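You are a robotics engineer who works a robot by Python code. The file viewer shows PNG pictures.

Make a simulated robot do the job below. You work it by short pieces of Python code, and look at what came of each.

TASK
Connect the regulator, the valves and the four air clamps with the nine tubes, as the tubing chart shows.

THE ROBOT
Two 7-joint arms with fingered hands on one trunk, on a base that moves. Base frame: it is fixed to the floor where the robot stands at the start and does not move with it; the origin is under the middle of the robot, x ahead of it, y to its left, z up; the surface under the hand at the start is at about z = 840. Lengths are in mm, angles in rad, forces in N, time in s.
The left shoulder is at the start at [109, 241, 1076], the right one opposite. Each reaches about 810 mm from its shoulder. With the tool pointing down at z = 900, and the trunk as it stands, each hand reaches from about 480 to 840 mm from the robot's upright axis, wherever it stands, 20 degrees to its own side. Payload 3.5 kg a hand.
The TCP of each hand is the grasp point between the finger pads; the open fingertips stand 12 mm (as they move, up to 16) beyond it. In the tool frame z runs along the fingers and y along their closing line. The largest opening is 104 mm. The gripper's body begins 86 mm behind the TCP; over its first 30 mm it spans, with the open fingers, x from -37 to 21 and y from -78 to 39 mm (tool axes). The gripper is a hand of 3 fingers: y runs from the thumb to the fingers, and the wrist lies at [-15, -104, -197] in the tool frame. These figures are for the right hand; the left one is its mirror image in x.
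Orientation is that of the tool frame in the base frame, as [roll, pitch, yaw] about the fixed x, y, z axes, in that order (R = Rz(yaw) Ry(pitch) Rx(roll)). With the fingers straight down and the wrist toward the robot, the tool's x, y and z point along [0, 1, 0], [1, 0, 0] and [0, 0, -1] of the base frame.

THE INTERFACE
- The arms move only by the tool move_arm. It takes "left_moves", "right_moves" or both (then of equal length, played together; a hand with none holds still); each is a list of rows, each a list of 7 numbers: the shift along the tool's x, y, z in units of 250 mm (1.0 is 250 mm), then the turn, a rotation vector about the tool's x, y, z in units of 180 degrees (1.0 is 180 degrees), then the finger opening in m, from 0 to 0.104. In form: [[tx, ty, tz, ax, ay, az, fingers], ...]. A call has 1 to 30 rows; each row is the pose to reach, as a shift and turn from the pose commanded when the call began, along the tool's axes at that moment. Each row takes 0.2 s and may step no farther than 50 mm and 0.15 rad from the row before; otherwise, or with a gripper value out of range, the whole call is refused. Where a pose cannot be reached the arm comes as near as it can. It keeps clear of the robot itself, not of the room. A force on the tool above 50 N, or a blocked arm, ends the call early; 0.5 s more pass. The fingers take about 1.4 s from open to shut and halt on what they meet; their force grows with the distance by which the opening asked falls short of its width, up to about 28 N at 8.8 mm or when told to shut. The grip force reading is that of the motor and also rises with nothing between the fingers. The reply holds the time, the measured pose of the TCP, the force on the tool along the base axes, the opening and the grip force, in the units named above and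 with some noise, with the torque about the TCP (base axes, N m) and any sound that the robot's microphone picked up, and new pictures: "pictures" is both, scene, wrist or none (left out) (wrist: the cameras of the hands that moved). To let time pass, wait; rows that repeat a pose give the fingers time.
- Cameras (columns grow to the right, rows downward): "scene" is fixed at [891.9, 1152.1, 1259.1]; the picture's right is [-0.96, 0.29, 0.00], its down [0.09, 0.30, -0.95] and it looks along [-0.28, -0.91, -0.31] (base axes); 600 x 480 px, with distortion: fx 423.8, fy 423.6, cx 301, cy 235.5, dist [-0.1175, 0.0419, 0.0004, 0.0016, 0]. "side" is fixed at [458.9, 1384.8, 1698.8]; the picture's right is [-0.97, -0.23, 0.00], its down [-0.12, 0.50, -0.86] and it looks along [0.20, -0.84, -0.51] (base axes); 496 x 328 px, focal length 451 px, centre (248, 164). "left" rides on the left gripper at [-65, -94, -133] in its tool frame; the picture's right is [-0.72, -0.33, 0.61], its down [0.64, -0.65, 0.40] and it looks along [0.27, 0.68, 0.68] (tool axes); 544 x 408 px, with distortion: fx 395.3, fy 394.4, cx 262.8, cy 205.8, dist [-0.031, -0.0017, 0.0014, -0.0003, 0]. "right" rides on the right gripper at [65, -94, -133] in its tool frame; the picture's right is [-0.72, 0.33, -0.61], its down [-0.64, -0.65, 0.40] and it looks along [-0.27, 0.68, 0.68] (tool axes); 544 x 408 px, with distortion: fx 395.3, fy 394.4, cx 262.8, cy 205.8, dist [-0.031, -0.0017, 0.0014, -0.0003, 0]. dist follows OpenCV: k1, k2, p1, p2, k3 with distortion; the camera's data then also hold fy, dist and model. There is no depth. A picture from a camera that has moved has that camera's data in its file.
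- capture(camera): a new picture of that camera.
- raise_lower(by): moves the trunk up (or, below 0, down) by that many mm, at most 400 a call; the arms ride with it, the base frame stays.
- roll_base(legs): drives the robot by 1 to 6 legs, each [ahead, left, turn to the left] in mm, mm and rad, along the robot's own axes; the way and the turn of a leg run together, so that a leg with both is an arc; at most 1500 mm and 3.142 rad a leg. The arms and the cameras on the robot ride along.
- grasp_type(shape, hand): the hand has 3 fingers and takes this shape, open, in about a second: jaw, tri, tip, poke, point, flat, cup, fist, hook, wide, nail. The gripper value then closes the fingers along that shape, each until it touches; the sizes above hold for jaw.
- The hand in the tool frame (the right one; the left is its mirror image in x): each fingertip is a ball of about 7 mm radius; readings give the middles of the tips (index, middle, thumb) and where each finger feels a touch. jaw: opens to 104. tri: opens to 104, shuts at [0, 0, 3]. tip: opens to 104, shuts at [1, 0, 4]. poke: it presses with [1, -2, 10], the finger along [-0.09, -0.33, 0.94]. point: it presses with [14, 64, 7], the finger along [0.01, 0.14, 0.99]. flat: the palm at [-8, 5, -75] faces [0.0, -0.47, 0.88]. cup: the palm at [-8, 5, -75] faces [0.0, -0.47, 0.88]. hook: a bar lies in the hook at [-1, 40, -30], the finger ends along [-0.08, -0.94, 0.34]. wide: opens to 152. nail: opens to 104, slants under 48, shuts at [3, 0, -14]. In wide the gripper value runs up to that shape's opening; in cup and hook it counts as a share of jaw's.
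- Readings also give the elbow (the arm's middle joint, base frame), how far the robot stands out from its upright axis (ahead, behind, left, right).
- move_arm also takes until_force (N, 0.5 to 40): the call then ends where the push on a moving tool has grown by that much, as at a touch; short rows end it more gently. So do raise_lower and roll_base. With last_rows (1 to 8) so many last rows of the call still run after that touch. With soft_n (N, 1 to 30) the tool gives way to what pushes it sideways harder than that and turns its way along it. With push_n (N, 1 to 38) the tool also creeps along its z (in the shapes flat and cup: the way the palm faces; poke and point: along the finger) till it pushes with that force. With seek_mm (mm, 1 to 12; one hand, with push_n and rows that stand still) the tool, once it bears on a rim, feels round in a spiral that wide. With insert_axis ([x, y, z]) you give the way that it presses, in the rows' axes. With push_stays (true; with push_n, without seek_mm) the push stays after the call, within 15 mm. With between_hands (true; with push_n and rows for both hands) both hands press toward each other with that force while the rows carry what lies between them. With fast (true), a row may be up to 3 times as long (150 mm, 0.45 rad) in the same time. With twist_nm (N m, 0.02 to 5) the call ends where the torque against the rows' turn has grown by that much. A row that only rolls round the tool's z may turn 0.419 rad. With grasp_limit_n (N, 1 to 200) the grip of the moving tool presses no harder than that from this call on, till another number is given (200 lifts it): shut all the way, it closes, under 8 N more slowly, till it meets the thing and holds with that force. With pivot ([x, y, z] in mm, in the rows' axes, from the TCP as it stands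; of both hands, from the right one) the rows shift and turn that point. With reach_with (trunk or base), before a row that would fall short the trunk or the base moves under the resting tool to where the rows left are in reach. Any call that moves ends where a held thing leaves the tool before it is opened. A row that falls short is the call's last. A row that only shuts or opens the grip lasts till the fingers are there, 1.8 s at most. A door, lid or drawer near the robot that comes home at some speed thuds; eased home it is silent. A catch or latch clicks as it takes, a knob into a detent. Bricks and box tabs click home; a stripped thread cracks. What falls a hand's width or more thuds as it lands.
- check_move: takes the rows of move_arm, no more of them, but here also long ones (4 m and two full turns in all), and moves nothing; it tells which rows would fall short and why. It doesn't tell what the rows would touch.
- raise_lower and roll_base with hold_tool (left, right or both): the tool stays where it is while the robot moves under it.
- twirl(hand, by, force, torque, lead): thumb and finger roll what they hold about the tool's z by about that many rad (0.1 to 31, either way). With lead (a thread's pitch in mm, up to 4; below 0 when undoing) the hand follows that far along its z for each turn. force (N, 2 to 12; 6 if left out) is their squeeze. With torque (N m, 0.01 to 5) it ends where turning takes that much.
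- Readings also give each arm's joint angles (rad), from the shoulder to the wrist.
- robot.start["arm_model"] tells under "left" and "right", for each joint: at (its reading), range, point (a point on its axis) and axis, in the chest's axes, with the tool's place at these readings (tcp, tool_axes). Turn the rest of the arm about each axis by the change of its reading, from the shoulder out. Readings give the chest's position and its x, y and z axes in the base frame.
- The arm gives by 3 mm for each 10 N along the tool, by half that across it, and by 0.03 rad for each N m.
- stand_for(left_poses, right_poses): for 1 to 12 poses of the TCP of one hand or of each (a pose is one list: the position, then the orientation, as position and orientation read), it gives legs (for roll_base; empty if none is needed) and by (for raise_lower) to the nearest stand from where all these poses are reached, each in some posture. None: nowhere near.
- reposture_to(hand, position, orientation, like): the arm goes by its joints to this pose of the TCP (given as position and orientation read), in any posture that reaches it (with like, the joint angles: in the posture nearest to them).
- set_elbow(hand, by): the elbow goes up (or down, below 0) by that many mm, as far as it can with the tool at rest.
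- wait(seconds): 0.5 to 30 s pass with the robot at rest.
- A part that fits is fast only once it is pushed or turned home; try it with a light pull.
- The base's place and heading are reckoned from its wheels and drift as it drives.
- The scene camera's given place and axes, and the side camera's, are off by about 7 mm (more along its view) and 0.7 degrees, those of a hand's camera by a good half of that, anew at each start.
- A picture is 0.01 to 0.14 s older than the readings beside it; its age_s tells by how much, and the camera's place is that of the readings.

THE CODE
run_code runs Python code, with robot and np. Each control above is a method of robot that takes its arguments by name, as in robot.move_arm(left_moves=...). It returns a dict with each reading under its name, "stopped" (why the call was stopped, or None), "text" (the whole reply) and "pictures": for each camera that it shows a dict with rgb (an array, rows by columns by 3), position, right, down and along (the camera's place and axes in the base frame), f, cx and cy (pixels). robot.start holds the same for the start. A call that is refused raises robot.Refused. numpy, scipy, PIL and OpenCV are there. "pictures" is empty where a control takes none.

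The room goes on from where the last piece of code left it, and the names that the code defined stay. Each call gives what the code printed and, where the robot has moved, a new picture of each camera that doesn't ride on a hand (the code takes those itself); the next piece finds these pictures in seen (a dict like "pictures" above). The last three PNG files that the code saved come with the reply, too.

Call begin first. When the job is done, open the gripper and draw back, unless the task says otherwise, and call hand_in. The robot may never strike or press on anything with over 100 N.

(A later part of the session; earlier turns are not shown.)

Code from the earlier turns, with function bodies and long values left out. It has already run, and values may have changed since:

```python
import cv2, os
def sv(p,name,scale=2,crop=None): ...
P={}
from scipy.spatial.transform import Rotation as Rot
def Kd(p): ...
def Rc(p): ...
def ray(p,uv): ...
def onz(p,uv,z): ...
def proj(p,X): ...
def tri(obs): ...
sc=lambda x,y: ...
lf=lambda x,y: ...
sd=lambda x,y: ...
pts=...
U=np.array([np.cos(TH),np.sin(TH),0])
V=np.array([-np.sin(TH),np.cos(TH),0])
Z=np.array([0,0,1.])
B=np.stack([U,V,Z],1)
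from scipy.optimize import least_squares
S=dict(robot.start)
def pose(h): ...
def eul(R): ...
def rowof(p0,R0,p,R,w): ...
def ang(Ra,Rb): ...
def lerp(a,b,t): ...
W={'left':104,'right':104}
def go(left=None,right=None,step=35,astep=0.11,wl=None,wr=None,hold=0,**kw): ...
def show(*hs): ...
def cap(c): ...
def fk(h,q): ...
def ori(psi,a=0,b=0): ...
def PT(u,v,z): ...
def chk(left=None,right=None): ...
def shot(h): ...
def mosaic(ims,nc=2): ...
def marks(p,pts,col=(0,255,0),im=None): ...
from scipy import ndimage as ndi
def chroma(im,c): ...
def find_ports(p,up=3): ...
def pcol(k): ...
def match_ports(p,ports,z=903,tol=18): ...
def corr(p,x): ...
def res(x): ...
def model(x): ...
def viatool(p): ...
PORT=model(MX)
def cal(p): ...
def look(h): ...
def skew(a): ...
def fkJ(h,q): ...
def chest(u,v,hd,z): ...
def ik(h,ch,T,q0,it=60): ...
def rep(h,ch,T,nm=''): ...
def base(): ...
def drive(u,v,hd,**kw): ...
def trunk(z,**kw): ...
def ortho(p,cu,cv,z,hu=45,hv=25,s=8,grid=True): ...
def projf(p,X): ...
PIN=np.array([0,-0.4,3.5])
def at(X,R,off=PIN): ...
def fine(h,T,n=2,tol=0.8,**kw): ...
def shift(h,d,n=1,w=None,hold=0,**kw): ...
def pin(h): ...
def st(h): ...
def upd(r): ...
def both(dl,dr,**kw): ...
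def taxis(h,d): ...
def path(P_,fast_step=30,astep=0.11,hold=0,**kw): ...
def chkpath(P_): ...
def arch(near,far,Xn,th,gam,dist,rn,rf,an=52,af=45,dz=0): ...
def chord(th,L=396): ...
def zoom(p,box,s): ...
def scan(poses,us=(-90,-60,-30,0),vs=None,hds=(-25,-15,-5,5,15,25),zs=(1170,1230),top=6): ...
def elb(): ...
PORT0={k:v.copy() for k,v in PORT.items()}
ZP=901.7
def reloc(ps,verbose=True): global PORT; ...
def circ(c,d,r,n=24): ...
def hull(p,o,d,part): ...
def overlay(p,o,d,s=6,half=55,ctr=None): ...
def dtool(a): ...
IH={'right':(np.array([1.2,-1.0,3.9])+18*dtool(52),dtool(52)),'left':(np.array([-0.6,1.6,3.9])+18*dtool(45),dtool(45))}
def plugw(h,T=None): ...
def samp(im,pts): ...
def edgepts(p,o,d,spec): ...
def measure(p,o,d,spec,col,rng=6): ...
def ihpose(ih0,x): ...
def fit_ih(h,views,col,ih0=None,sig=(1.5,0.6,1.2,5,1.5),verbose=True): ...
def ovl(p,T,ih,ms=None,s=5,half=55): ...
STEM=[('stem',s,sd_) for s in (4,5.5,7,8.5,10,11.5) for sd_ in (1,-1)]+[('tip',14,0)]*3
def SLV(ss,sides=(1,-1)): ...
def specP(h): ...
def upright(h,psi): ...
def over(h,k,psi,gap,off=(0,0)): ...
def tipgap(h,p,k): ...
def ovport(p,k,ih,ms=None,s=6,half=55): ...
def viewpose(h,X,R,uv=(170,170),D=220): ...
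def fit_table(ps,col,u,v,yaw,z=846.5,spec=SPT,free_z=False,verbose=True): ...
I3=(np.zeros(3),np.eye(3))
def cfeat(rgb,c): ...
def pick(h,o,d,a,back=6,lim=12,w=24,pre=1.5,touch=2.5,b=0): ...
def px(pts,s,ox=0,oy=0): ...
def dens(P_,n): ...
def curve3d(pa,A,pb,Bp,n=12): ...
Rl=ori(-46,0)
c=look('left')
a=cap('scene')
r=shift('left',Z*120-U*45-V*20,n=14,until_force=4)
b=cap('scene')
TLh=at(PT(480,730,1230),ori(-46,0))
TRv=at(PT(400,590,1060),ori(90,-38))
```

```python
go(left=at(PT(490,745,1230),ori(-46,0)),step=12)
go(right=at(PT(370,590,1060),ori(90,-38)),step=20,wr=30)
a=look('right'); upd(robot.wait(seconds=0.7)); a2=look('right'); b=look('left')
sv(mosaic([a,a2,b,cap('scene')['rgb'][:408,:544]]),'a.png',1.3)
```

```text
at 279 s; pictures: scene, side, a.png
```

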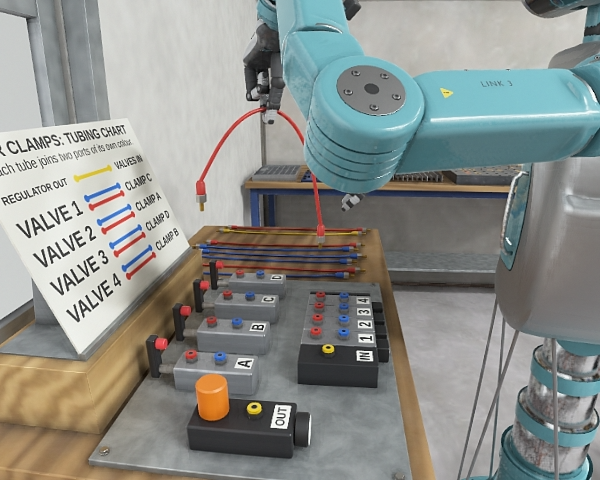

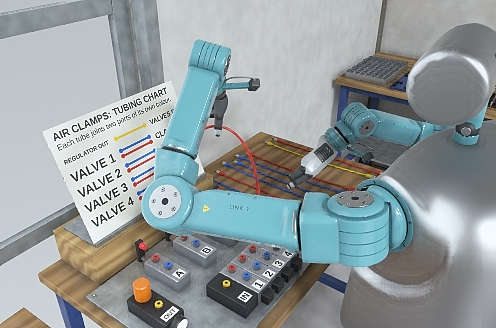

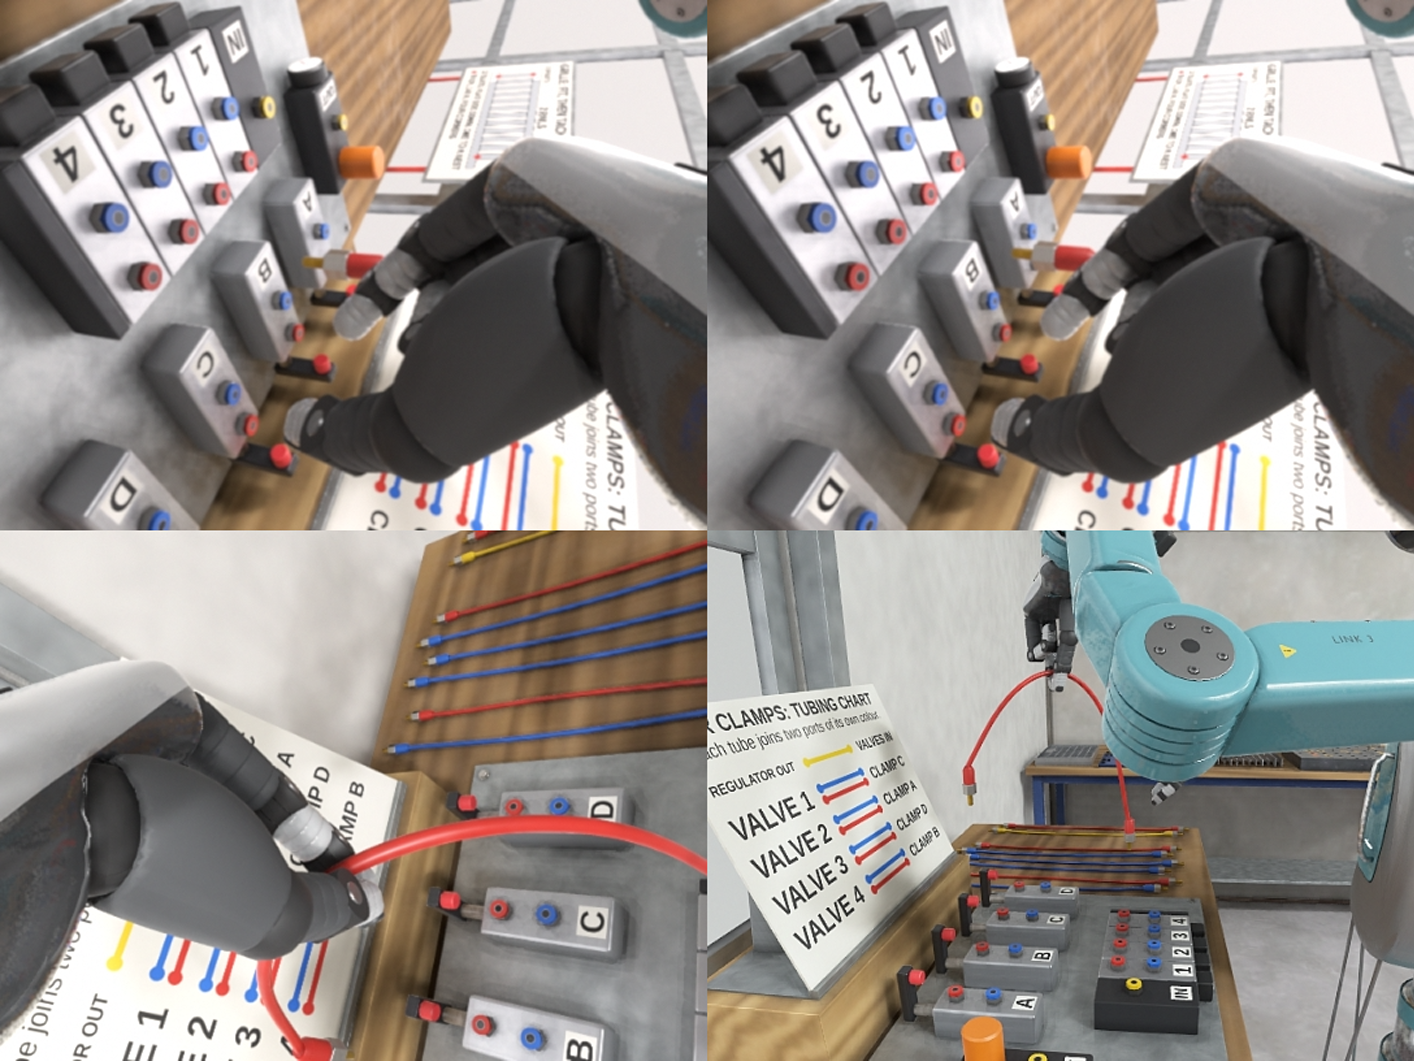

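```python
def blob(p,uv,c,r=14):
    x,y=int(round(uv[0])),int(round(uv[1])); f=cfeat(p['rgb'][y-r:y+r+1,x-r:x+r+1].astype(float),c)
    w=np.clip(f-0.5*(f.max()+np.median(f)),0,None); yy,xx=np.mgrid[-r:r+1,-r:r+1]
    return np.array([x+(w*xx).sum()/w.sum(),y+(w*yy).sum()/w.sum()])
tr=[]
for i in range(14):
    upd(robot.wait(seconds=0.5)); p=cap('right'); tr.append((S['time'],*blob(p,(243,199),'s',10).round(1)))
print(np.array(tr))
reloc([a,b])
# scene camera vs PORT0
ps0=P['scene']; obs={}
for k,(pa,_) in pts.items():
    uv=np.array(sc(*pa)); x,y=int(round(uv[0])),int(round(uv[1]))
    sub=cv2.resize(ps0['rgb'][y-4:y+5,x-4:x+5].astype(np.float32),None,fx=8,fy=8,interpolation=cv2.INTER_CUBIC)
    g=sub.max(2); yy,xx=np.mgrid[:72,:72]; g=g+0.25*np.hypot(xx-35.5,yy-35.5)**1.5
    g=ndi.gaussian_filter(g,4); j=np.unravel_index(g.argmin(),g.shape)
    obs[k]=np.array([x+(j[1]-35.5)/8,y+(j[0]-35.5)/8])
def rs(x): return np.r_[(projf(corr(ps0,x),[PORT0[k] for k in obs])-np.array(list(obs.values()))).ravel()/0.3,x[:3]/10,x[3:]/15]
s=least_squares(rs,np.zeros(6),loss='soft_l1'); XS=s.x; print(XS,np.sqrt(np.mean(s.fun[:-6]**2))*0.3)
def mapT():
    A=np.array([PORT0[k] for k in PORT0]);Bq=np.array([PORT[k] for k in PORT0])
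    R,_=Rot.align_vectors(Bq-Bq.mean(0),A-A.mean(0)); R=R.as_matrix(); return R,Bq.mean(0)-R@A.mean(0)
def scene(p=None):
    q=corr(p or cap('scene'),XS); R,t=mapT()
    q['position']=R@q['position']+t
    for k in ('right','down','along'): q[k]=R@q[k]
    return q
ps=scene(); pr=look('right')
sv(np.hstack([zoom(ps,(300,215,340,255),12),zoom(pr,(220,160,300,240),6)]),'a.png',1)
```

```text
[[281.8 241.  199.5]
 [282.7 240.8 199.8]
 [283.6 240.3 202.2]
 [284.5 240.6 202.1]
 [285.4 240.1 204.2]
 [286.3 239.9 207.1]
 [287.2 239.9 206.9]
 [288.1 240.1 205.2]
 [289.  240.3 205.1]
 [289.9 240.4 205. ]
 [290.4 240.3 204.6]
 [290.9 240.3 204.7]
 [291.4 240.4 204.2]
 [291.9 240.5 204.3]]
map shift [-6.62  9.01] mrad 12.1
  right {}
  left {'Dr': [0.0, 0.1], 'Cr': [-0.1, 0.1], 'Br': [-0.0, -0.1], 'Db': [0.0, 0.2], 'Cb': [0.1, 0.0], 'Bb': [-0.0, -0.1]}
[ 8.39 -3.31  7.89 -1.17 -7.51  4.9 ] 0.8679222406204157
at 292 s; pictures: scene, side, a.png
```

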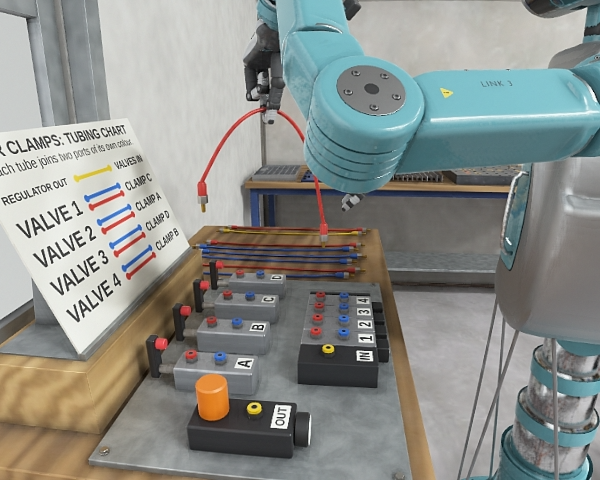

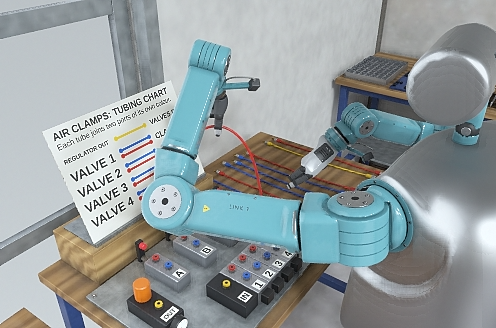

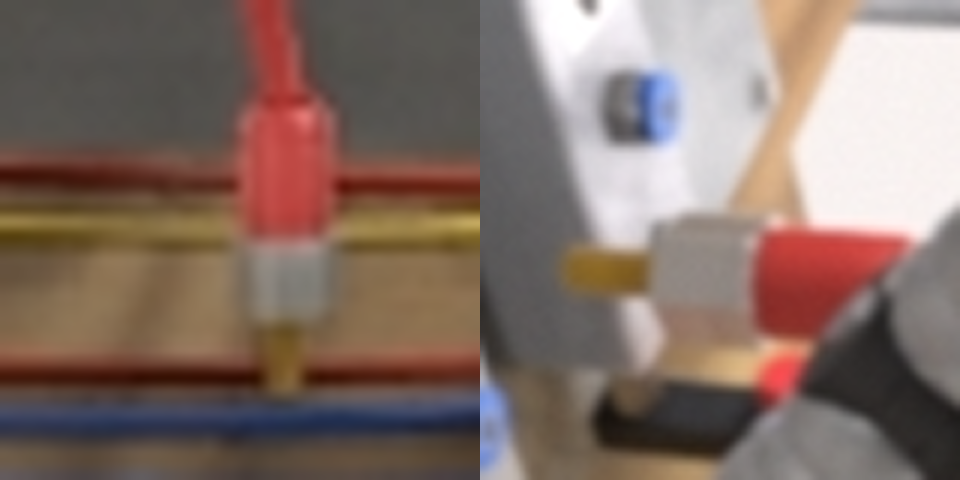

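```python
def find_ports(p,up=3):
    im=cv2.resize(p['rgb'].astype(np.uint8),None,fx=up,fy=up,interpolation=cv2.INTER_CUBIC)
    out=[]
    for c,thrs in (('r',(35,55,75)),('b',(35,55,75)),('y',(35,55))):
      ch=chroma(im,c); got=[]
      for thr in thrs:
        m=ch>thr
        f=ndi.binary_fill_holes(m); holes=f&~m
        L,n=ndi.label(holes); Lf,_=ndi.label(f); af=np.bincount(Lf.ravel())
        for i,s in enumerate(ndi.find_objects(L)):
            hm=L[s]==i+1; A=hm.sum()/up**2
            if A<8 or A>2500: continue
            yy,xx=np.nonzero(hm); C=np.cov(np.stack([xx,yy])); ar=4*np.pi*np.sqrt(max(np.linalg.det(C),1e-9))
            if hm.sum()/ar<0.93: continue
            uv=((np.array([xx.mean()+s[1].start,yy.mean()+s[0].start])+.5)/up-.5)
            o,v=ray(p,uv)
            if v[2]>-0.15: continue
            D=(ZP-o[2])/v[2]; rmaj=2*np.sqrt(np.linalg.eigvalsh(C)[1])/up*D/p['f']*(v@p['along'])**1.5
            if not 2.2<rmaj<5.2: continue
            if all(np.linalg.norm(uv-g)>4 for g in got): got.append(uv); out.append((c,uv,A,uv))
    return out
reloc([a,a2,pr,b])
ps=scene(ps if False else None)
X,e=tri([(ps,px([(288,240)],12)[0]+[300,215]),(pr,px([(765,283)],6,480)[0]+[220,160])]); print(B.T@X,e)
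def fit_free(views,col,o,d=-Z,sg=(6,6,6,6,6),verbose=True):
    """free plug pose in the base frame from several pictures; views: (picture,spec)"""
    e1=np.cross(d,[0.3,0.9,0.1]);e1/=np.linalg.norm(e1);e2=np.cross(d,e1)
    def od(x):
        dd=d+np.radians(x[3])*e1+np.radians(x[4])*e2; dd/=np.linalg.norm(dd); return o-16*d+x[:3]+16*dd,dd
    x=np.zeros(7); sg=np.r_[sg,0.4,0.4]
    for rng in (8,5,3):
        ms=[measure(p,*od(x),spec,col,rng if p['f']<400 else min(rng,3)) for p,spec in views]
        def rs(x):
            r=list((x-[0,0,0,0,0,0.3,0.1])/sg)
            for (p,spec),m in zip(views,ms):
                uv,_=edgepts(p,*od(x),spec)
                r+=[((q-uv[i])@n-(x[5] if spec[i][0]=='slv' else x[6]))/0.4 for i,q,n in m]
            return np.array(r)
        s=least_squares(rs,x,loss='soft_l1'); x=s.x
    oo,dd=od(x)
    if verbose: print('plug',B.T@oo,'dir',B.T@dd,'pts',[len(m) for m in ms],'rms',round(0.4*np.sqrt(np.mean(s.fun[7:]**2)),2),'sd',np.sqrt(np.diag(np.linalg.inv(s.jac.T@s.jac)))[:5])
    return (oo,dd),ms
SPS=SLV((-14,-17,-20,-23,-26))
(o,d),ms=fit_free([(pr,STEM+SLV((-14,-16,-18,-20))),(ps,SPS)],'r',X-12*Z)
RG=ori(90,-42)
go(right=at(o-d*18-U*45,RG),step=15)
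go(right=at(o-d*18-U*22,RG),step=10)
pr2=look('right'); ps=scene()
(o,d),ms=fit_free([(pr2,STEM+SLV((-14,-16,-18,-20))),(ps,SPS),(pr,STEM+SLV((-14,-16,-18,-20)))],'r',o,d)
sv(np.hstack([ovl(pr2,I3,(o,d),ms[0],5),ovl(ps,I3,(o,d),ms[1],11,25),ovl(pr,I3,(o,d),ms[2],5)]),'a.png',1)
```

```text
map shift [-5.7  9.3] mrad 10.5
  right {'2r': [-0.0, -0.2], '3r': [0.1, -0.0], '4r': [0.2, 0.0], '1r': [-0.1, -0.1], 'Cr': [0.2, 0.4], '1b': [0.1, 0.0], '2b': [0.1, 0.1], '3b': [0.2, 0.1], '4b': [0.2, 0.1]}
  right {'2r': [-0.1, -0.0], '3r': [0.1, 0.1], '4r': [0.2, 0.1], '1r': [-0.0, -0.1], '1b': [0.0, 0.1], '2b': [0.1, 0.2], '3b': [0.3, 0.3], '4b': [0.2, 0.1]}
  right {'2r': [-0.0, -0.1], '3r': [0.2, 0.1], '4r': [0.2, 0.1], '1r': [-0.1, -0.1], 'Cr': [0.4, 0.4], '1b': [0.0, 0.1], '2b': [0.1, 0.1], '3b': [0.2, 0.2], '4b': [0.2, 0.1]}
  left {'Dr': [-0.6, 0.0], 'Cr': [-0.8, 0.0], 'Br': [-1.1, -0.2], 'Db': [-0.6, -0.1], 'Cb': [-0.8, -0.1], 'Bb': [-1.0, -0.3]}
[ 406.67  682.91 1025.36] [0.8409490209805511, 0.8409490209803995]
plug [ 407.4   683.23 1014.77] dir [ 0.03  0.   -1.  ] pts [22, 10] rms 0.25 sd [0.43 0.3  1.03 2.75 2.69]
plug [ 405.95  681.38 1013.51] dir [-0.06 -0.07 -1.  ] pts [19, 10, 20] rms 0.56 sd [0.37 0.26 0.22 1.02 0.98]
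at 296 s; pictures: scene, side, a.png
```

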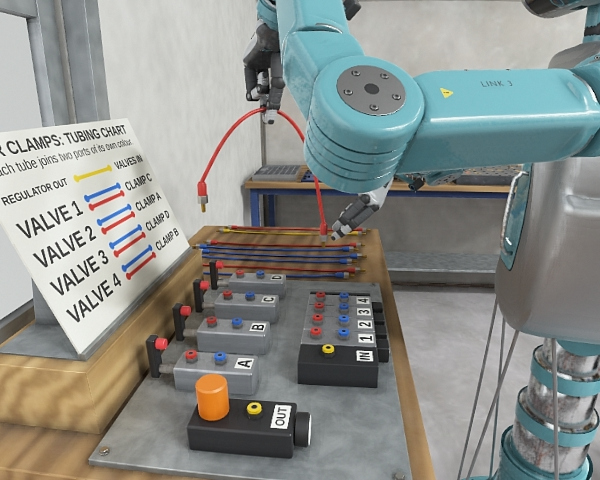

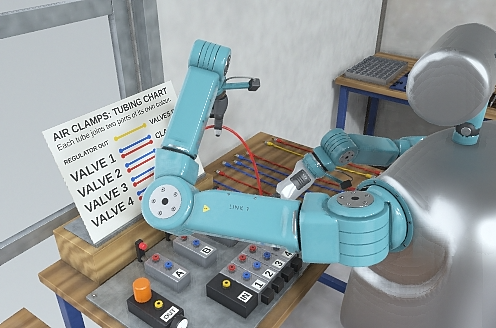

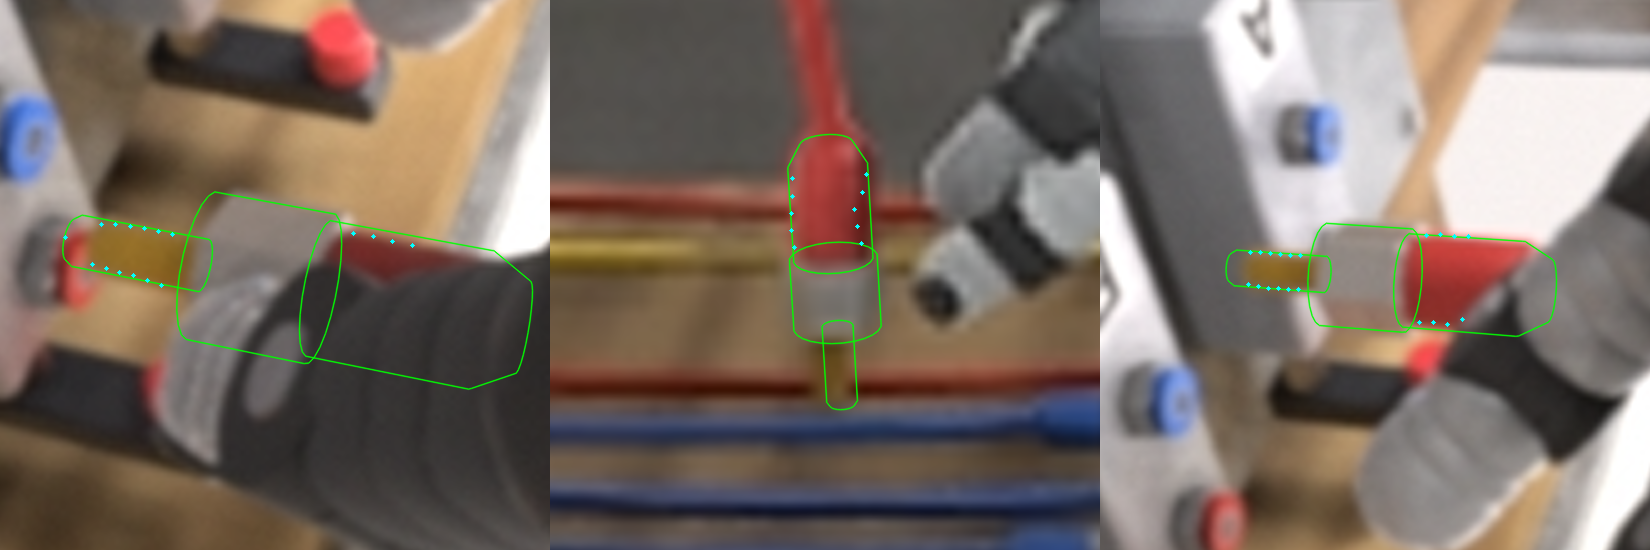

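```python
def touchinfo(h,d_t,n=5):
    T=[];F=[]
    for i in range(n):
        upd(robot.wait(seconds=0.5)); t=S.get(h+'_touch')
        if t and t[0] and t[2]: T.append([t[0],t[2]]); F.append(S[h+'_fingertips'][::2])
    if not T: print('no touch'); return None
    T=np.mean(T,0);F=np.mean(F,0); nn=np.cross([0,1.,0],d_t); nn/=np.linalg.norm(nn); nn*=-np.sign(nn[2])
    print('touch',T.round(1).tolist(),'tips',F.round(1).tolist(),'| n of touch',(T-PIN)@nn,'n of tips',(F-PIN)@nn,'gap',round(F[0,1]-F[1,1],1),'g',S[h+'_grip_force'])
    return T,F
o=PT(407,682.7,1015); d=-Z
fine('right',at(o+Z*17+U*0.3,RG),step=6,tol=0.7)
upd(robot.wait(seconds=2)); pr2=look('right'); ps=scene(); st('right')
upd(robot.move_arm(right_moves=[[0,0,0,0,0,0,0]]*2,grasp_limit_n=8)); W['right']=0
p,R=pose('right'); IH['right']=(R.T@(o-p),R.T@d); print(IH['right'])
touchinfo('right',IH['right'][1])
pr3=look('right'); ps3=scene()
sv(np.hstack([ovl(pr2,I3,(o,d),None,5),ovl(ps,I3,(o,d),None,11,25),ovl(pr3,pr3['tool'],IH['right'],None,5)]),'a.png',1)
```

```text
right pin [ 408.42  681.95 1031.89] F [ 0.18  0.08 -0.6 ] w 27.2 g 0.0 tips [[-0.3, 20.8, 4.2], [-0.5, -22.7, 2.9]] touch None
(array([12.31,  0.3 , 15.15]), array([ 0.67, -0.  ,  0.75]))
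touch [[1.0, 7.1, 3.9], [1.2, -6.3, 2.8]] tips [[1.1, 10.9, 4.4], [0.5, -11.4, 3.3]] | n of touch [0.45 1.35] n of tips [0.22 0.51] gap 22.3 g 7.5
at 306 s; pictures: scene, side, a.png
```

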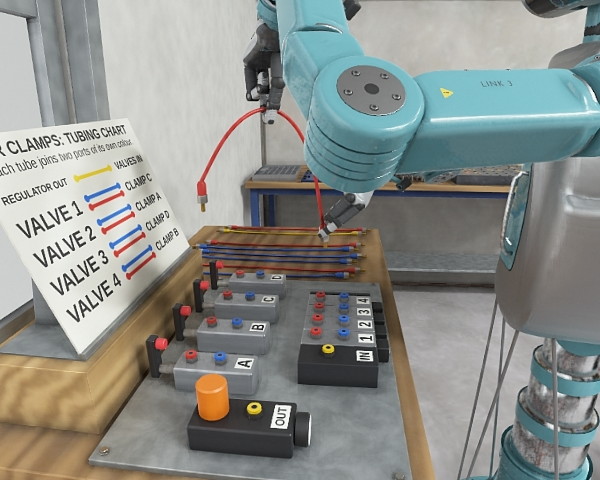

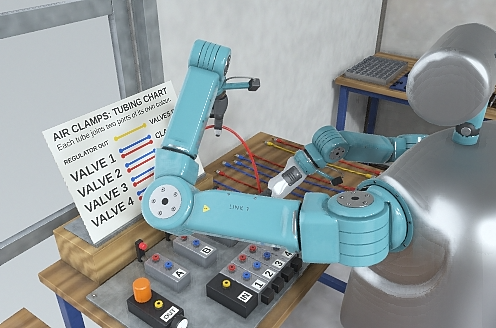

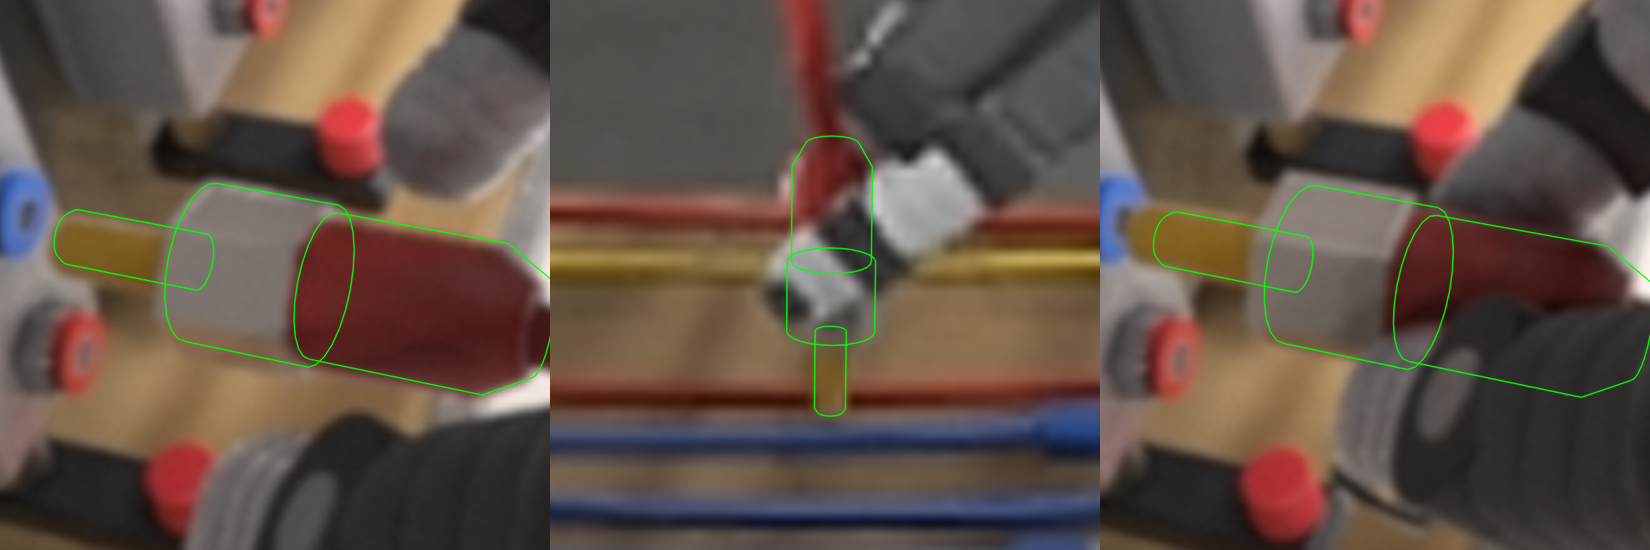

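```python
d_t=IH['right'][1].copy(); nn=np.cross([0,1.,0],d_t)
ih0=(PIN+np.array([0,0.4,0])+nn*1.4+d_t*19,d_t)
def refit(h,col,ih0,p=None,sig=(0.8,0.5,2.5,3,1.5)):
    p=p or look(h); ih,m=fit_ih(h,[(p,p['tool'],specP(h))],col,ih0,sig); return ih,m,p
ims=[]
ih,m,p=refit('right','r',ih0,pr3); ims.append(ovl(p,p['tool'],ih,m[0],5))
upd(robot.move_arm(right_moves=[[0,0,0,0,0,0,0]]*3,grasp_limit_n=200))
for i in range(2):
    touchinfo('right',d_t); ih,m,p=refit('right','r',ih0); ims.append(ovl(p,p['tool'],ih,m[0],5))
    if i==0: upd(robot.wait(seconds=20))
sv(np.hstack(ims),'a.png',1)
```

```text
right fit n,y,s,piv,yaw,bias [ 0.73  0.23  1.18 -0.42 -0.33  0.26  0.18] pts [20] rms px 0.2
touch [[1.2, 7.1, 4.1], [0.9, -5.9, 2.9]] tips [[1.1, 10.9, 4.4], [-0.4, -10.5, 3.1]] | n of touch [0.53 1.06] n of tips [ 0.22 -0.03] gap 21.4 g 27.9
right fit n,y,s,piv,yaw,bias [ 2.08  0.44  0.88 -0.72 -0.33  0.23  0.22] pts [20] rms px 0.25
touch [[0.8, 7.1, 4.0], [0.7, -6.2, 3.1]] tips [[1.1, 10.5, 3.8], [-0.4, -10.5, 3.1]] | n of touch [0.28 0.79] n of tips [ 0.62 -0.03] gap 21.0 g 28.0
right fit n,y,s,piv,yaw,bias [ 1.65  0.4   1.08 -0.52 -0.27  0.21  0.19] pts [20] rms px 0.21
at 333 s; pictures: scene, side, a.png
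```

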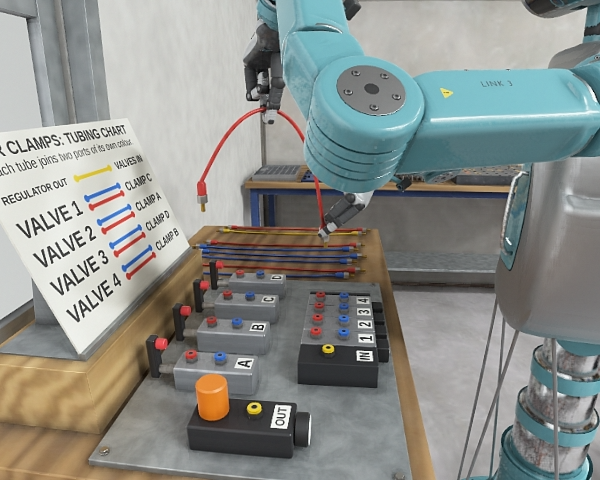

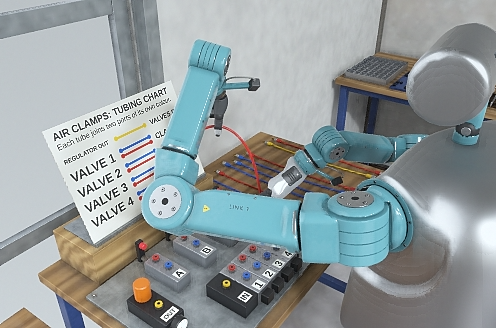

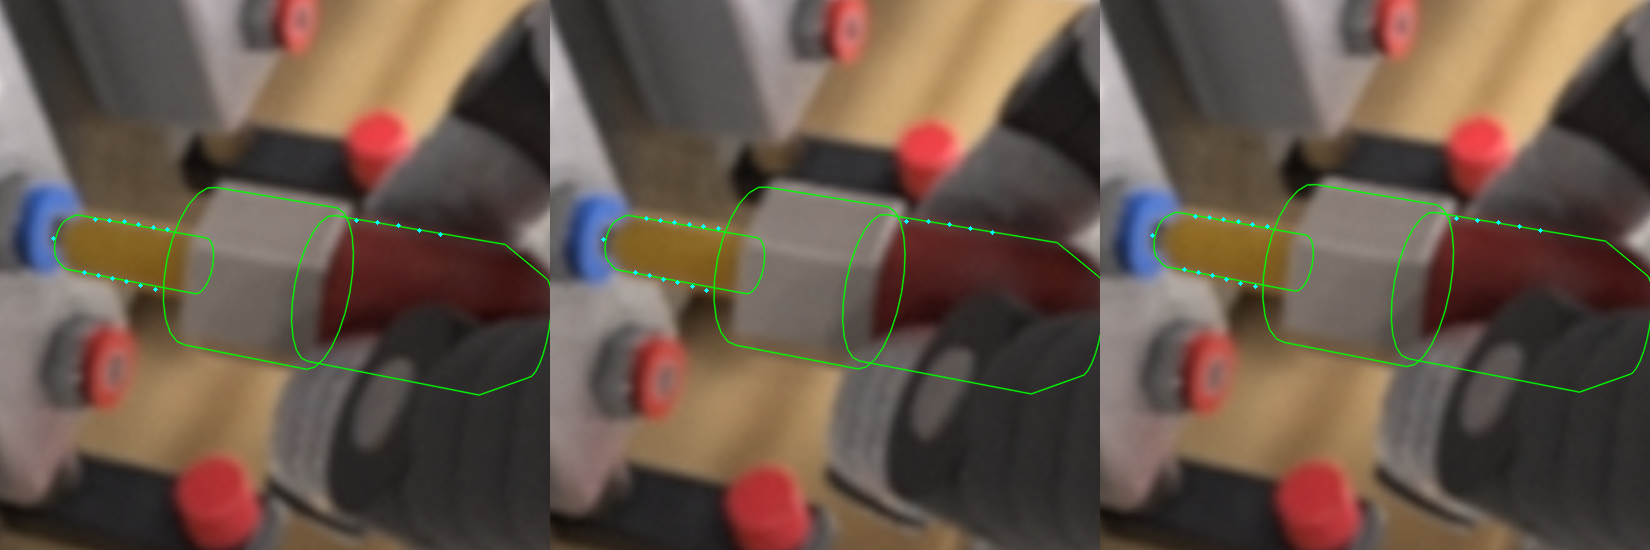

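```python
ih0=(PIN+np.array([0,0.85,0])+nn*1.0+d_t*19,d_t)
IH['right'],m,p=refit('right','r',ih0,p,sig=(0.6,0.6,1.5,2,1.5))
T=over('right','4r',90,15); dz=T[0]-pose('right')[0]
go(right=T,left=(pose('left')[0]+dz+Z*0,pose('left')[1]),step=12)
def align(h,k,col,ih0,gap=3,n=3,tol=0.5,sig=(0.6,0.6,1.5,2,1.5),fit=True):
    for i in range(n):
        p=look(h)
        if fit and i==0: IH[h],m=fit_ih(h,[(p,p['tool'],specP(h))],col,ih0,sig)
        o,d=plugw(h,p['tool']); tip=o+14*d
        m=match_ports(p,PORT,ZP,tol=6)
        ks=[kk for kk in m if np.linalg.norm(PORT[kk]-PORT[k])<120]
        # image-plane correction of the camera pose from the ports seen
        dl=np.zeros(3)
        if ks:
            A=np.eye(3)*0.3;b_=np.zeros(3)
            for kk in ks:
                oo,v=ray(p,m[kk]); M=np.eye(3)-np.outer(v,v); w=(3 if kk==k else 1)/max(1,np.linalg.norm(PORT[kk]-PORT[k])/45)
                A+=w*M; b_+=w*M@(oo-PORT[kk])
            dl=np.linalg.solve(A,b_)
        e=PORT[k]+dl+Z*gap-tip
        print(' align err',B.T@e,'dl',B.T@dl,ks,'axis',(B.T@d)[:2])
        p['dl']=dl
        if np.linalg.norm(e[:2])<tol and abs(e[2])<1.5: break
        if i<n-1: shift(h,e,n=max(1,int(np.linalg.norm(e)/5)+1))
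    return p,e
p,e=align('right','4r','r',ih0,gap=4,n=4)
sv(ovport(p,'4r',IH['right'],s=6),'a.png',1); st('right')
```

```text
right fit n,y,s,piv,yaw,bias [ 0.95  0.77  1.68 -0.16 -0.59  0.26  0.23] pts [20] rms px 0.22
right fit n,y,s,piv,yaw,bias [ 0.77  1.    0.39 -0.35 -0.51  0.32  0.56] pts [20] rms px 0.13
 align err [  0.58  -0.97 -12.25] dl [ 0.11 -0.33  0.17] ['2r', '3r', '4r', '2b', '3b', '4b'] axis [0. 0.]
 align err [-0.62  0.39 -0.65] dl [ 0.09 -0.02  0.23] ['2r', '3r', '2b', '3b', '4b'] axis [0. 0.]
 align err [0.18 0.32 0.22] dl [ 0.4  -0.13  0.35] ['2r', '3r', '2b', '3b', '4b'] axis [0. 0.]
right pin [414.32 666.13 938.78] F [0.16 0.39 1.  ] w 4.7 g 28.4 tips [[1.1, 10.5, 3.8], [-0.4, -10.5, 3.1]] touch [[1.5, 6.8, 3.3], None, [1.7, -5.6, 2.5]]
at 340 s; pictures: scene, side, a.png
```

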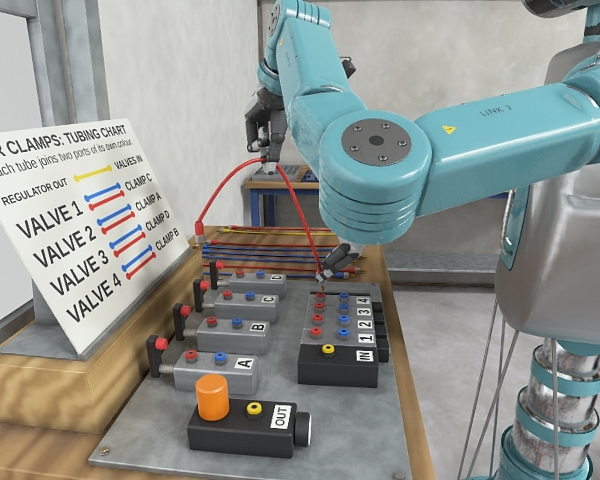

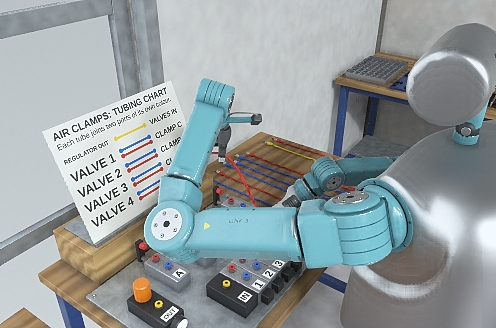

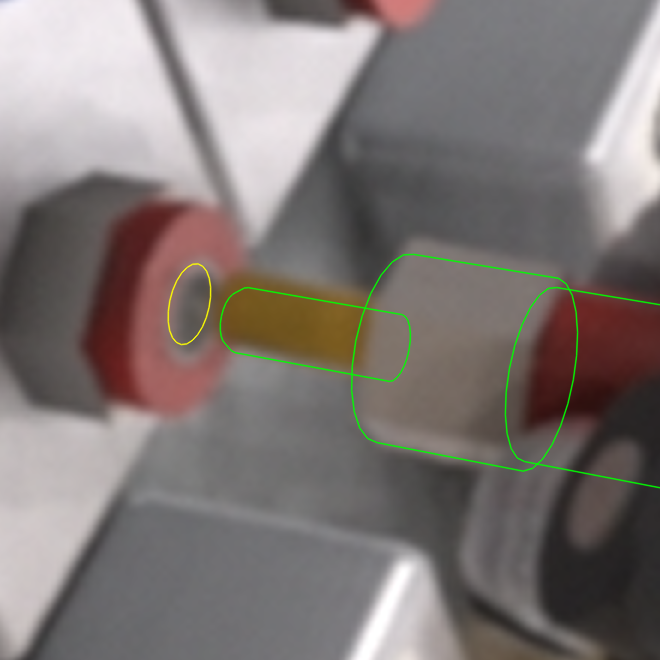

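```python
shift('left',-Z*30-U*15-V*10,n=4)
touchinfo('right',d_t,4)
ih0=(PIN+np.array([0,0.85,0])+nn*1.8+d_t*19,d_t)
p,e=align('right','4r','r',ih0,gap=3,n=3)
ps=scene(); ps['T']=p['tool']
sv(np.hstack([ovport(p,'4r',IH['right'],s=6),ovport(ps,'4r',IH['right'],s=22,half=15)]),'a.png',1); st('right')
```

```text
touch [[1.0, 6.3, 2.9], [1.4, -7.1, 3.1]] tips [[1.4, 10.0, 4.2], [0.5, -11.6, 3.2]] | n of touch [1.14 1.27] n of tips [0.65 0.61] gap 21.6 g 27.7
right fit n,y,s,piv,yaw,bias [ 0.1   0.01  0.66  0.26 -0.08  0.09  0.27] pts [20] rms px 0.15
 align err [ 1.2   1.78 -0.61] dl [ 0.09 -0.2   0.28] ['2r', '3r', '2b', '3b', '4b'] axis [-0.01  0.01]
 align err [-1.26 -0.12 -0.11] dl [ 0.41 -0.4  -0.06] ['2r', '3r', '2b', '3b', '4b'] axis [-0.01  0.01]
 align err [ 0.3  -0.09 -0.08] dl [-0.38  0.04 -0.27] ['2r', '3r', '2b', '3b', '4b'] axis [-0.01  0.01]
right pin [413.57 668.2  937.78] F [0.43 1.05 0.  ] w 4.6 g 12.7 tips [[1.8, 8.9, 3.9], [0.7, -12.2, 2.7]] touch [[1.8, 5.9, 3.5], None, [0.9, -6.8, 1.6]]
at 350 s; pictures: scene, side, a.png
```

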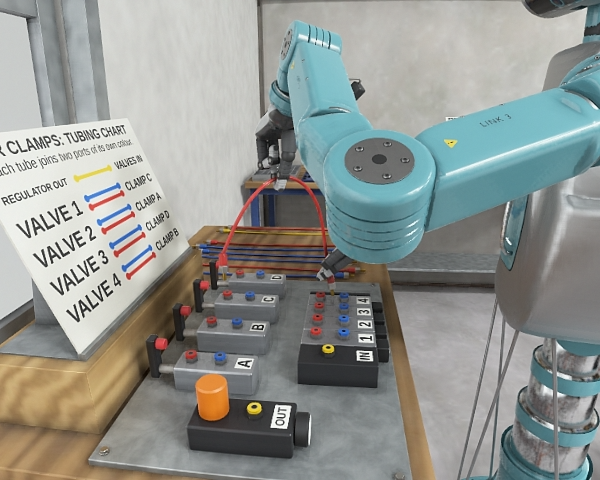

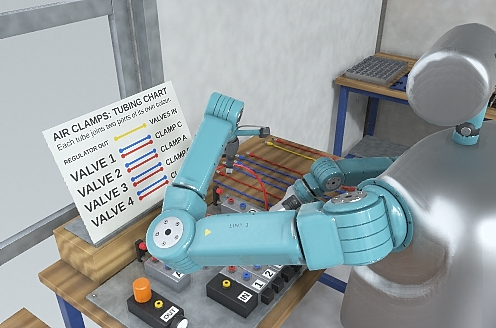

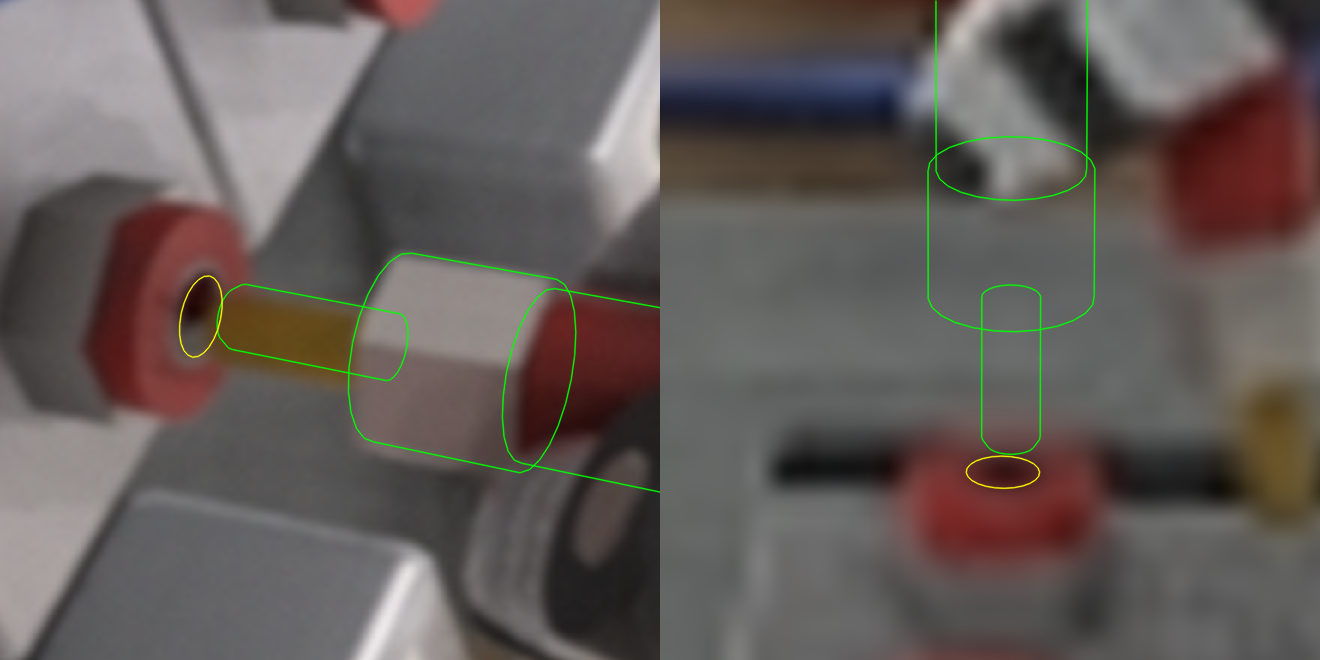

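```python
shift('right',[0,0,0],w=30,hold=1); st('right')
shift('left',Z*55+U*15+V*10,n=8)
shift('right',-U*45+Z*35,n=6)
upd(robot.wait(seconds=12))
pr=look('right'); ps=scene()
sv(np.hstack([cv2.resize(pr['rgb'].astype(np.uint8),(800,600)),zoom(ps,(290,200,370,320),5)]),'a.png',1)
```

```text
right pin [413.67 668.24 937.88] F [ 0.3 -0.2 -0.3] w 29.9 g 0.1 tips [[0.8, 23.1, 5.0], [0.0, -23.2, 2.4]] touch None
at 371 s; pictures: scene, side, a.png
```

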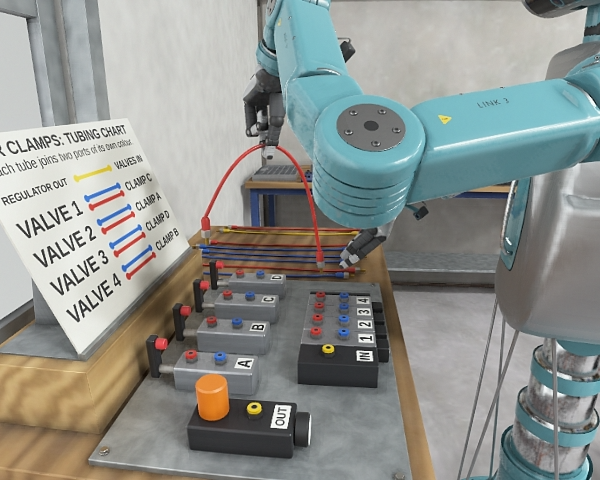

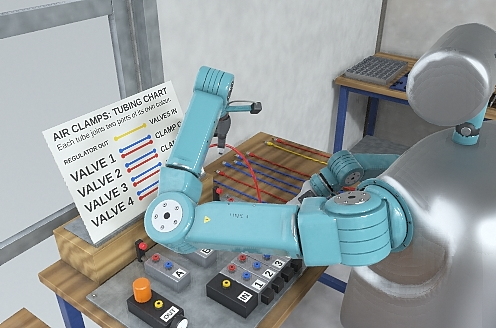

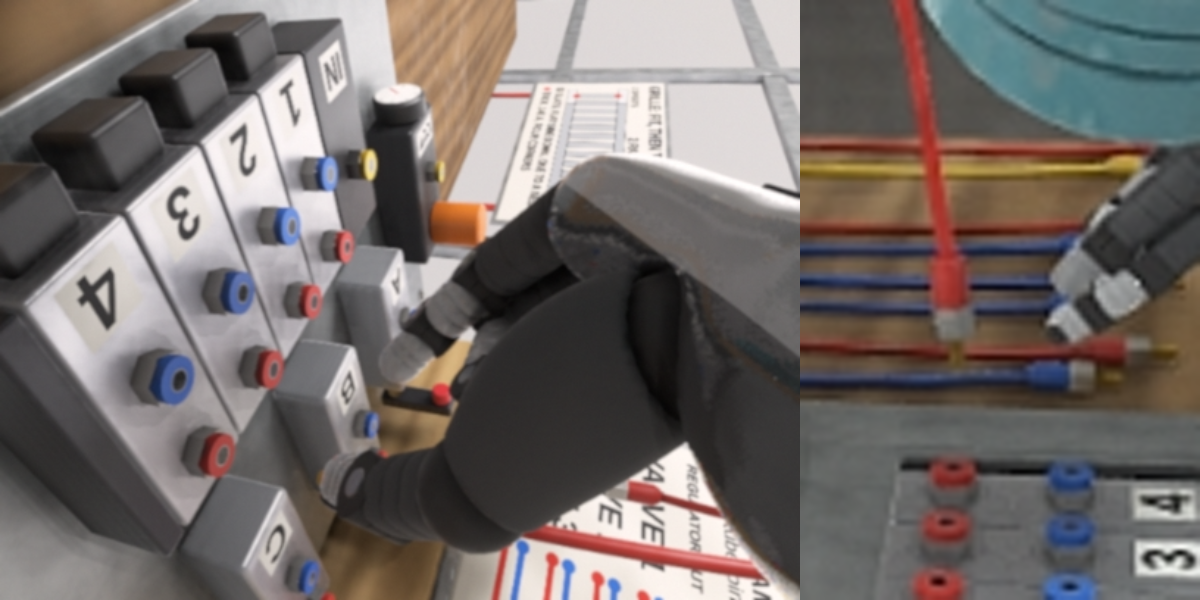

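```python
go(right=at(PT(380,650,1005),RG),step=10)
upd(robot.wait(seconds=3))
pr=look('right'); ps=scene()
o0,v0=ray(ps,px([(950,325)],5,800)[0]+[290,200]); X=o0+v0*((678-o0@V)/(v0@V)); print(B.T@X)
(o,d),ms=fit_free([(pr,STEM+SLV((-14,-16,-18,-20))),(ps,SPS)],'r',X-6*Z,sg=(6,6,6,1.5,1.5))
sv(np.hstack([ovl(pr,I3,(o,d),ms[0],5),ovl(ps,I3,(o,d),ms[1],11,25)]),'a.png',1)
```

```text
[413.15 678.   964.4 ]
plug [413.39 677.86 958.33] dir [-0.01 -0.   -1.  ] pts [0, 10] rms 0.18 sd [1.91 5.7  6.   1.47 1.5 ]
at 376 s; pictures: scene, side, a.png
```

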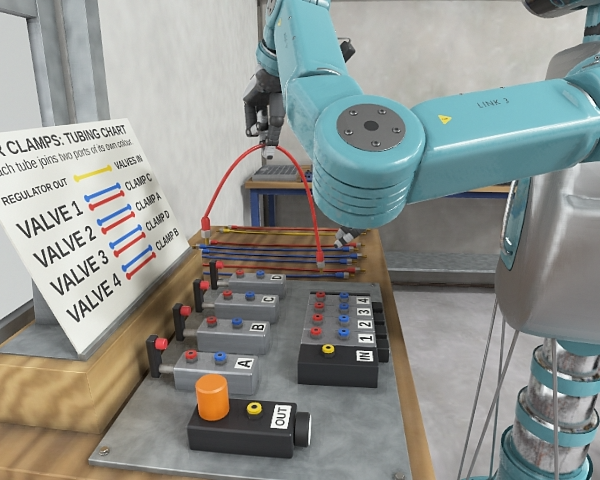

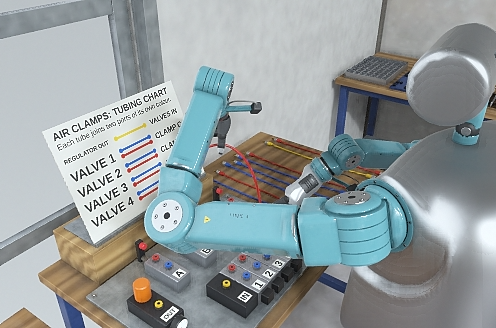

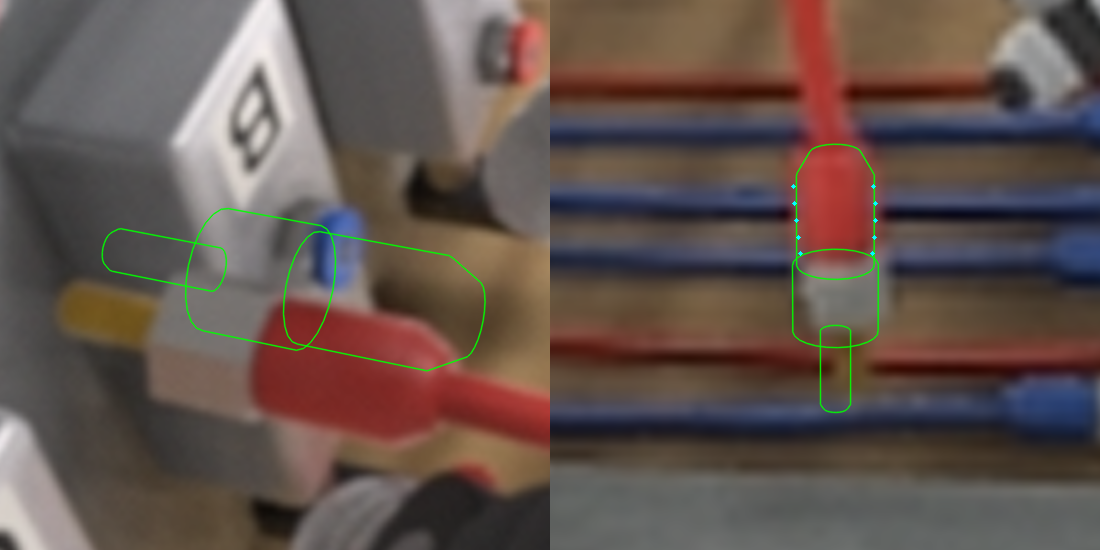

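```python
def coarse(ps_,col,o,d=-Z,rng=(18,18,15),stp=1.5):
    g=np.stack(np.meshgrid(*[np.arange(-r,r+.1,stp) for r in rng],indexing='ij'),-1).reshape(-1,3)@B.T
    sc_=np.zeros(len(g))
    for p in ps_:
        im=p['rgb'].astype(float); fc=np.clip(chroma(im,col)/60,0,1); fs=np.clip((cfeat(im,'s')*300-35)/30,0,1)*(np.abs(im[...,0]-im[...,1])<0.42*im[...,0]); fg=np.clip(1-(im.max(2)-im.min(2))/45,0,1)
        w=o-p['position']; w/=np.linalg.norm(w); e=np.cross(d,w); e/=np.linalg.norm(e)
        pts_=[(fc,s,l,1.) for s in (-16,-21,-26) for l in (-4.5,0,4.5)]+[(fc,s,l,-1.2) for s in (-16,-21,-26) for l in (-9,9)]+[(fc,-37,l,-1) for l in (-6,6)]+[(fg,-4,l,0.8) for l in (-4,0,4)]+[(fc,-4,l,-.8) for l in (-4,0,4)]+[(fs,s,0,0.8) for s in (6,9,12)]
        for f,s,l,wt in pts_:
            uv=projf(p,o+d*s+e*l+g); sc_+=wt*ndi.map_coordinates(f,[uv[:,1],uv[:,0]],order=1,cval=0)
    j=sc_.argmax(); print('coarse',B.T@(o+g[j]),'score',round(sc_[j]/len(ps_),1)); return o+g[j]
SPO=STEM+SLV((-14,-16,-18,-20,-22,-24))
o=coarse([pr,ps],'r',o)
(o,d),ms=fit_free([(pr,SPO),(ps,SPS)],'r',o,sg=(3,3,3,4,4))
im1=np.hstack([ovl(pr,I3,(o,d),ms[0],5),ovl(ps,I3,(o,d),ms[1],11,25)])
Xp=o-d*18
go(right=at(Xp-U*25,RG),step=10)
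fine('right',at(Xp-U*0.3,RG),step=5,tol=0.7)
upd(robot.move_arm(right_moves=[[0,0,0,0,0,0,0]]*2,grasp_limit_n=7)); W['right']=0
p,R=pose('right'); d_t=R.T@d; d_t[1]=0; d_t/=np.linalg.norm(d_t); print(R.T@(o-p),R.T@d)
TF=touchinfo('right',d_t,4)
def ih_from_touch(TF,d_t,back=18):
    T,F=TF; nn=np.cross([0,1.,0],d_t); nn/=np.linalg.norm(nn)
    tm=T.mean(0); fm=F.mean(0); c=tm+nn*((tm-fm)@nn)*1.2
    return (c+d_t*back,d_t)
ih0=ih_from_touch(TF,d_t); print(ih0)
IH['right'],m,p=refit('right','r',ih0,sig=(0.6,0.5,2.5,3,1.5))
sv(np.hstack([im1,ovl(p,p['tool'],IH['right'],m[0],5)]),'a.png',1)
```

```text
coarse [414.89 668.86 955.33] score 10.3
plug [413.56 668.53 958.08] dir [-0.04  0.01 -1.  ] pts [27, 10] rms 0.2 sd [0.34 0.11 0.91 2.81 1.55]
right off by 3.7 0.006
right off by 3.2 0.007
[10.9  -0.13 16.44] [0.7  0.01 0.72]
touch [[-0.2, 4.9, 5.0], [-0.1, -8.0, 4.0]] tips [[1.3, 9.3, 3.7], [0.3, -13.6, 2.8]] | n of touch [-1.17 -0.47] n of tips [0.79 0.7 ] gap 22.9 g 6.8
(array([11.04, -1.55, 18.75]), array([0.7 , 0.  , 0.72]))
right fit n,y,s,piv,yaw,bias [ 0.41  0.37 -0.59 -0.41 -0.28  0.42  0.5 ] pts [20] rms px 0.18
at 384 s; pictures: scene, side, a.png
```

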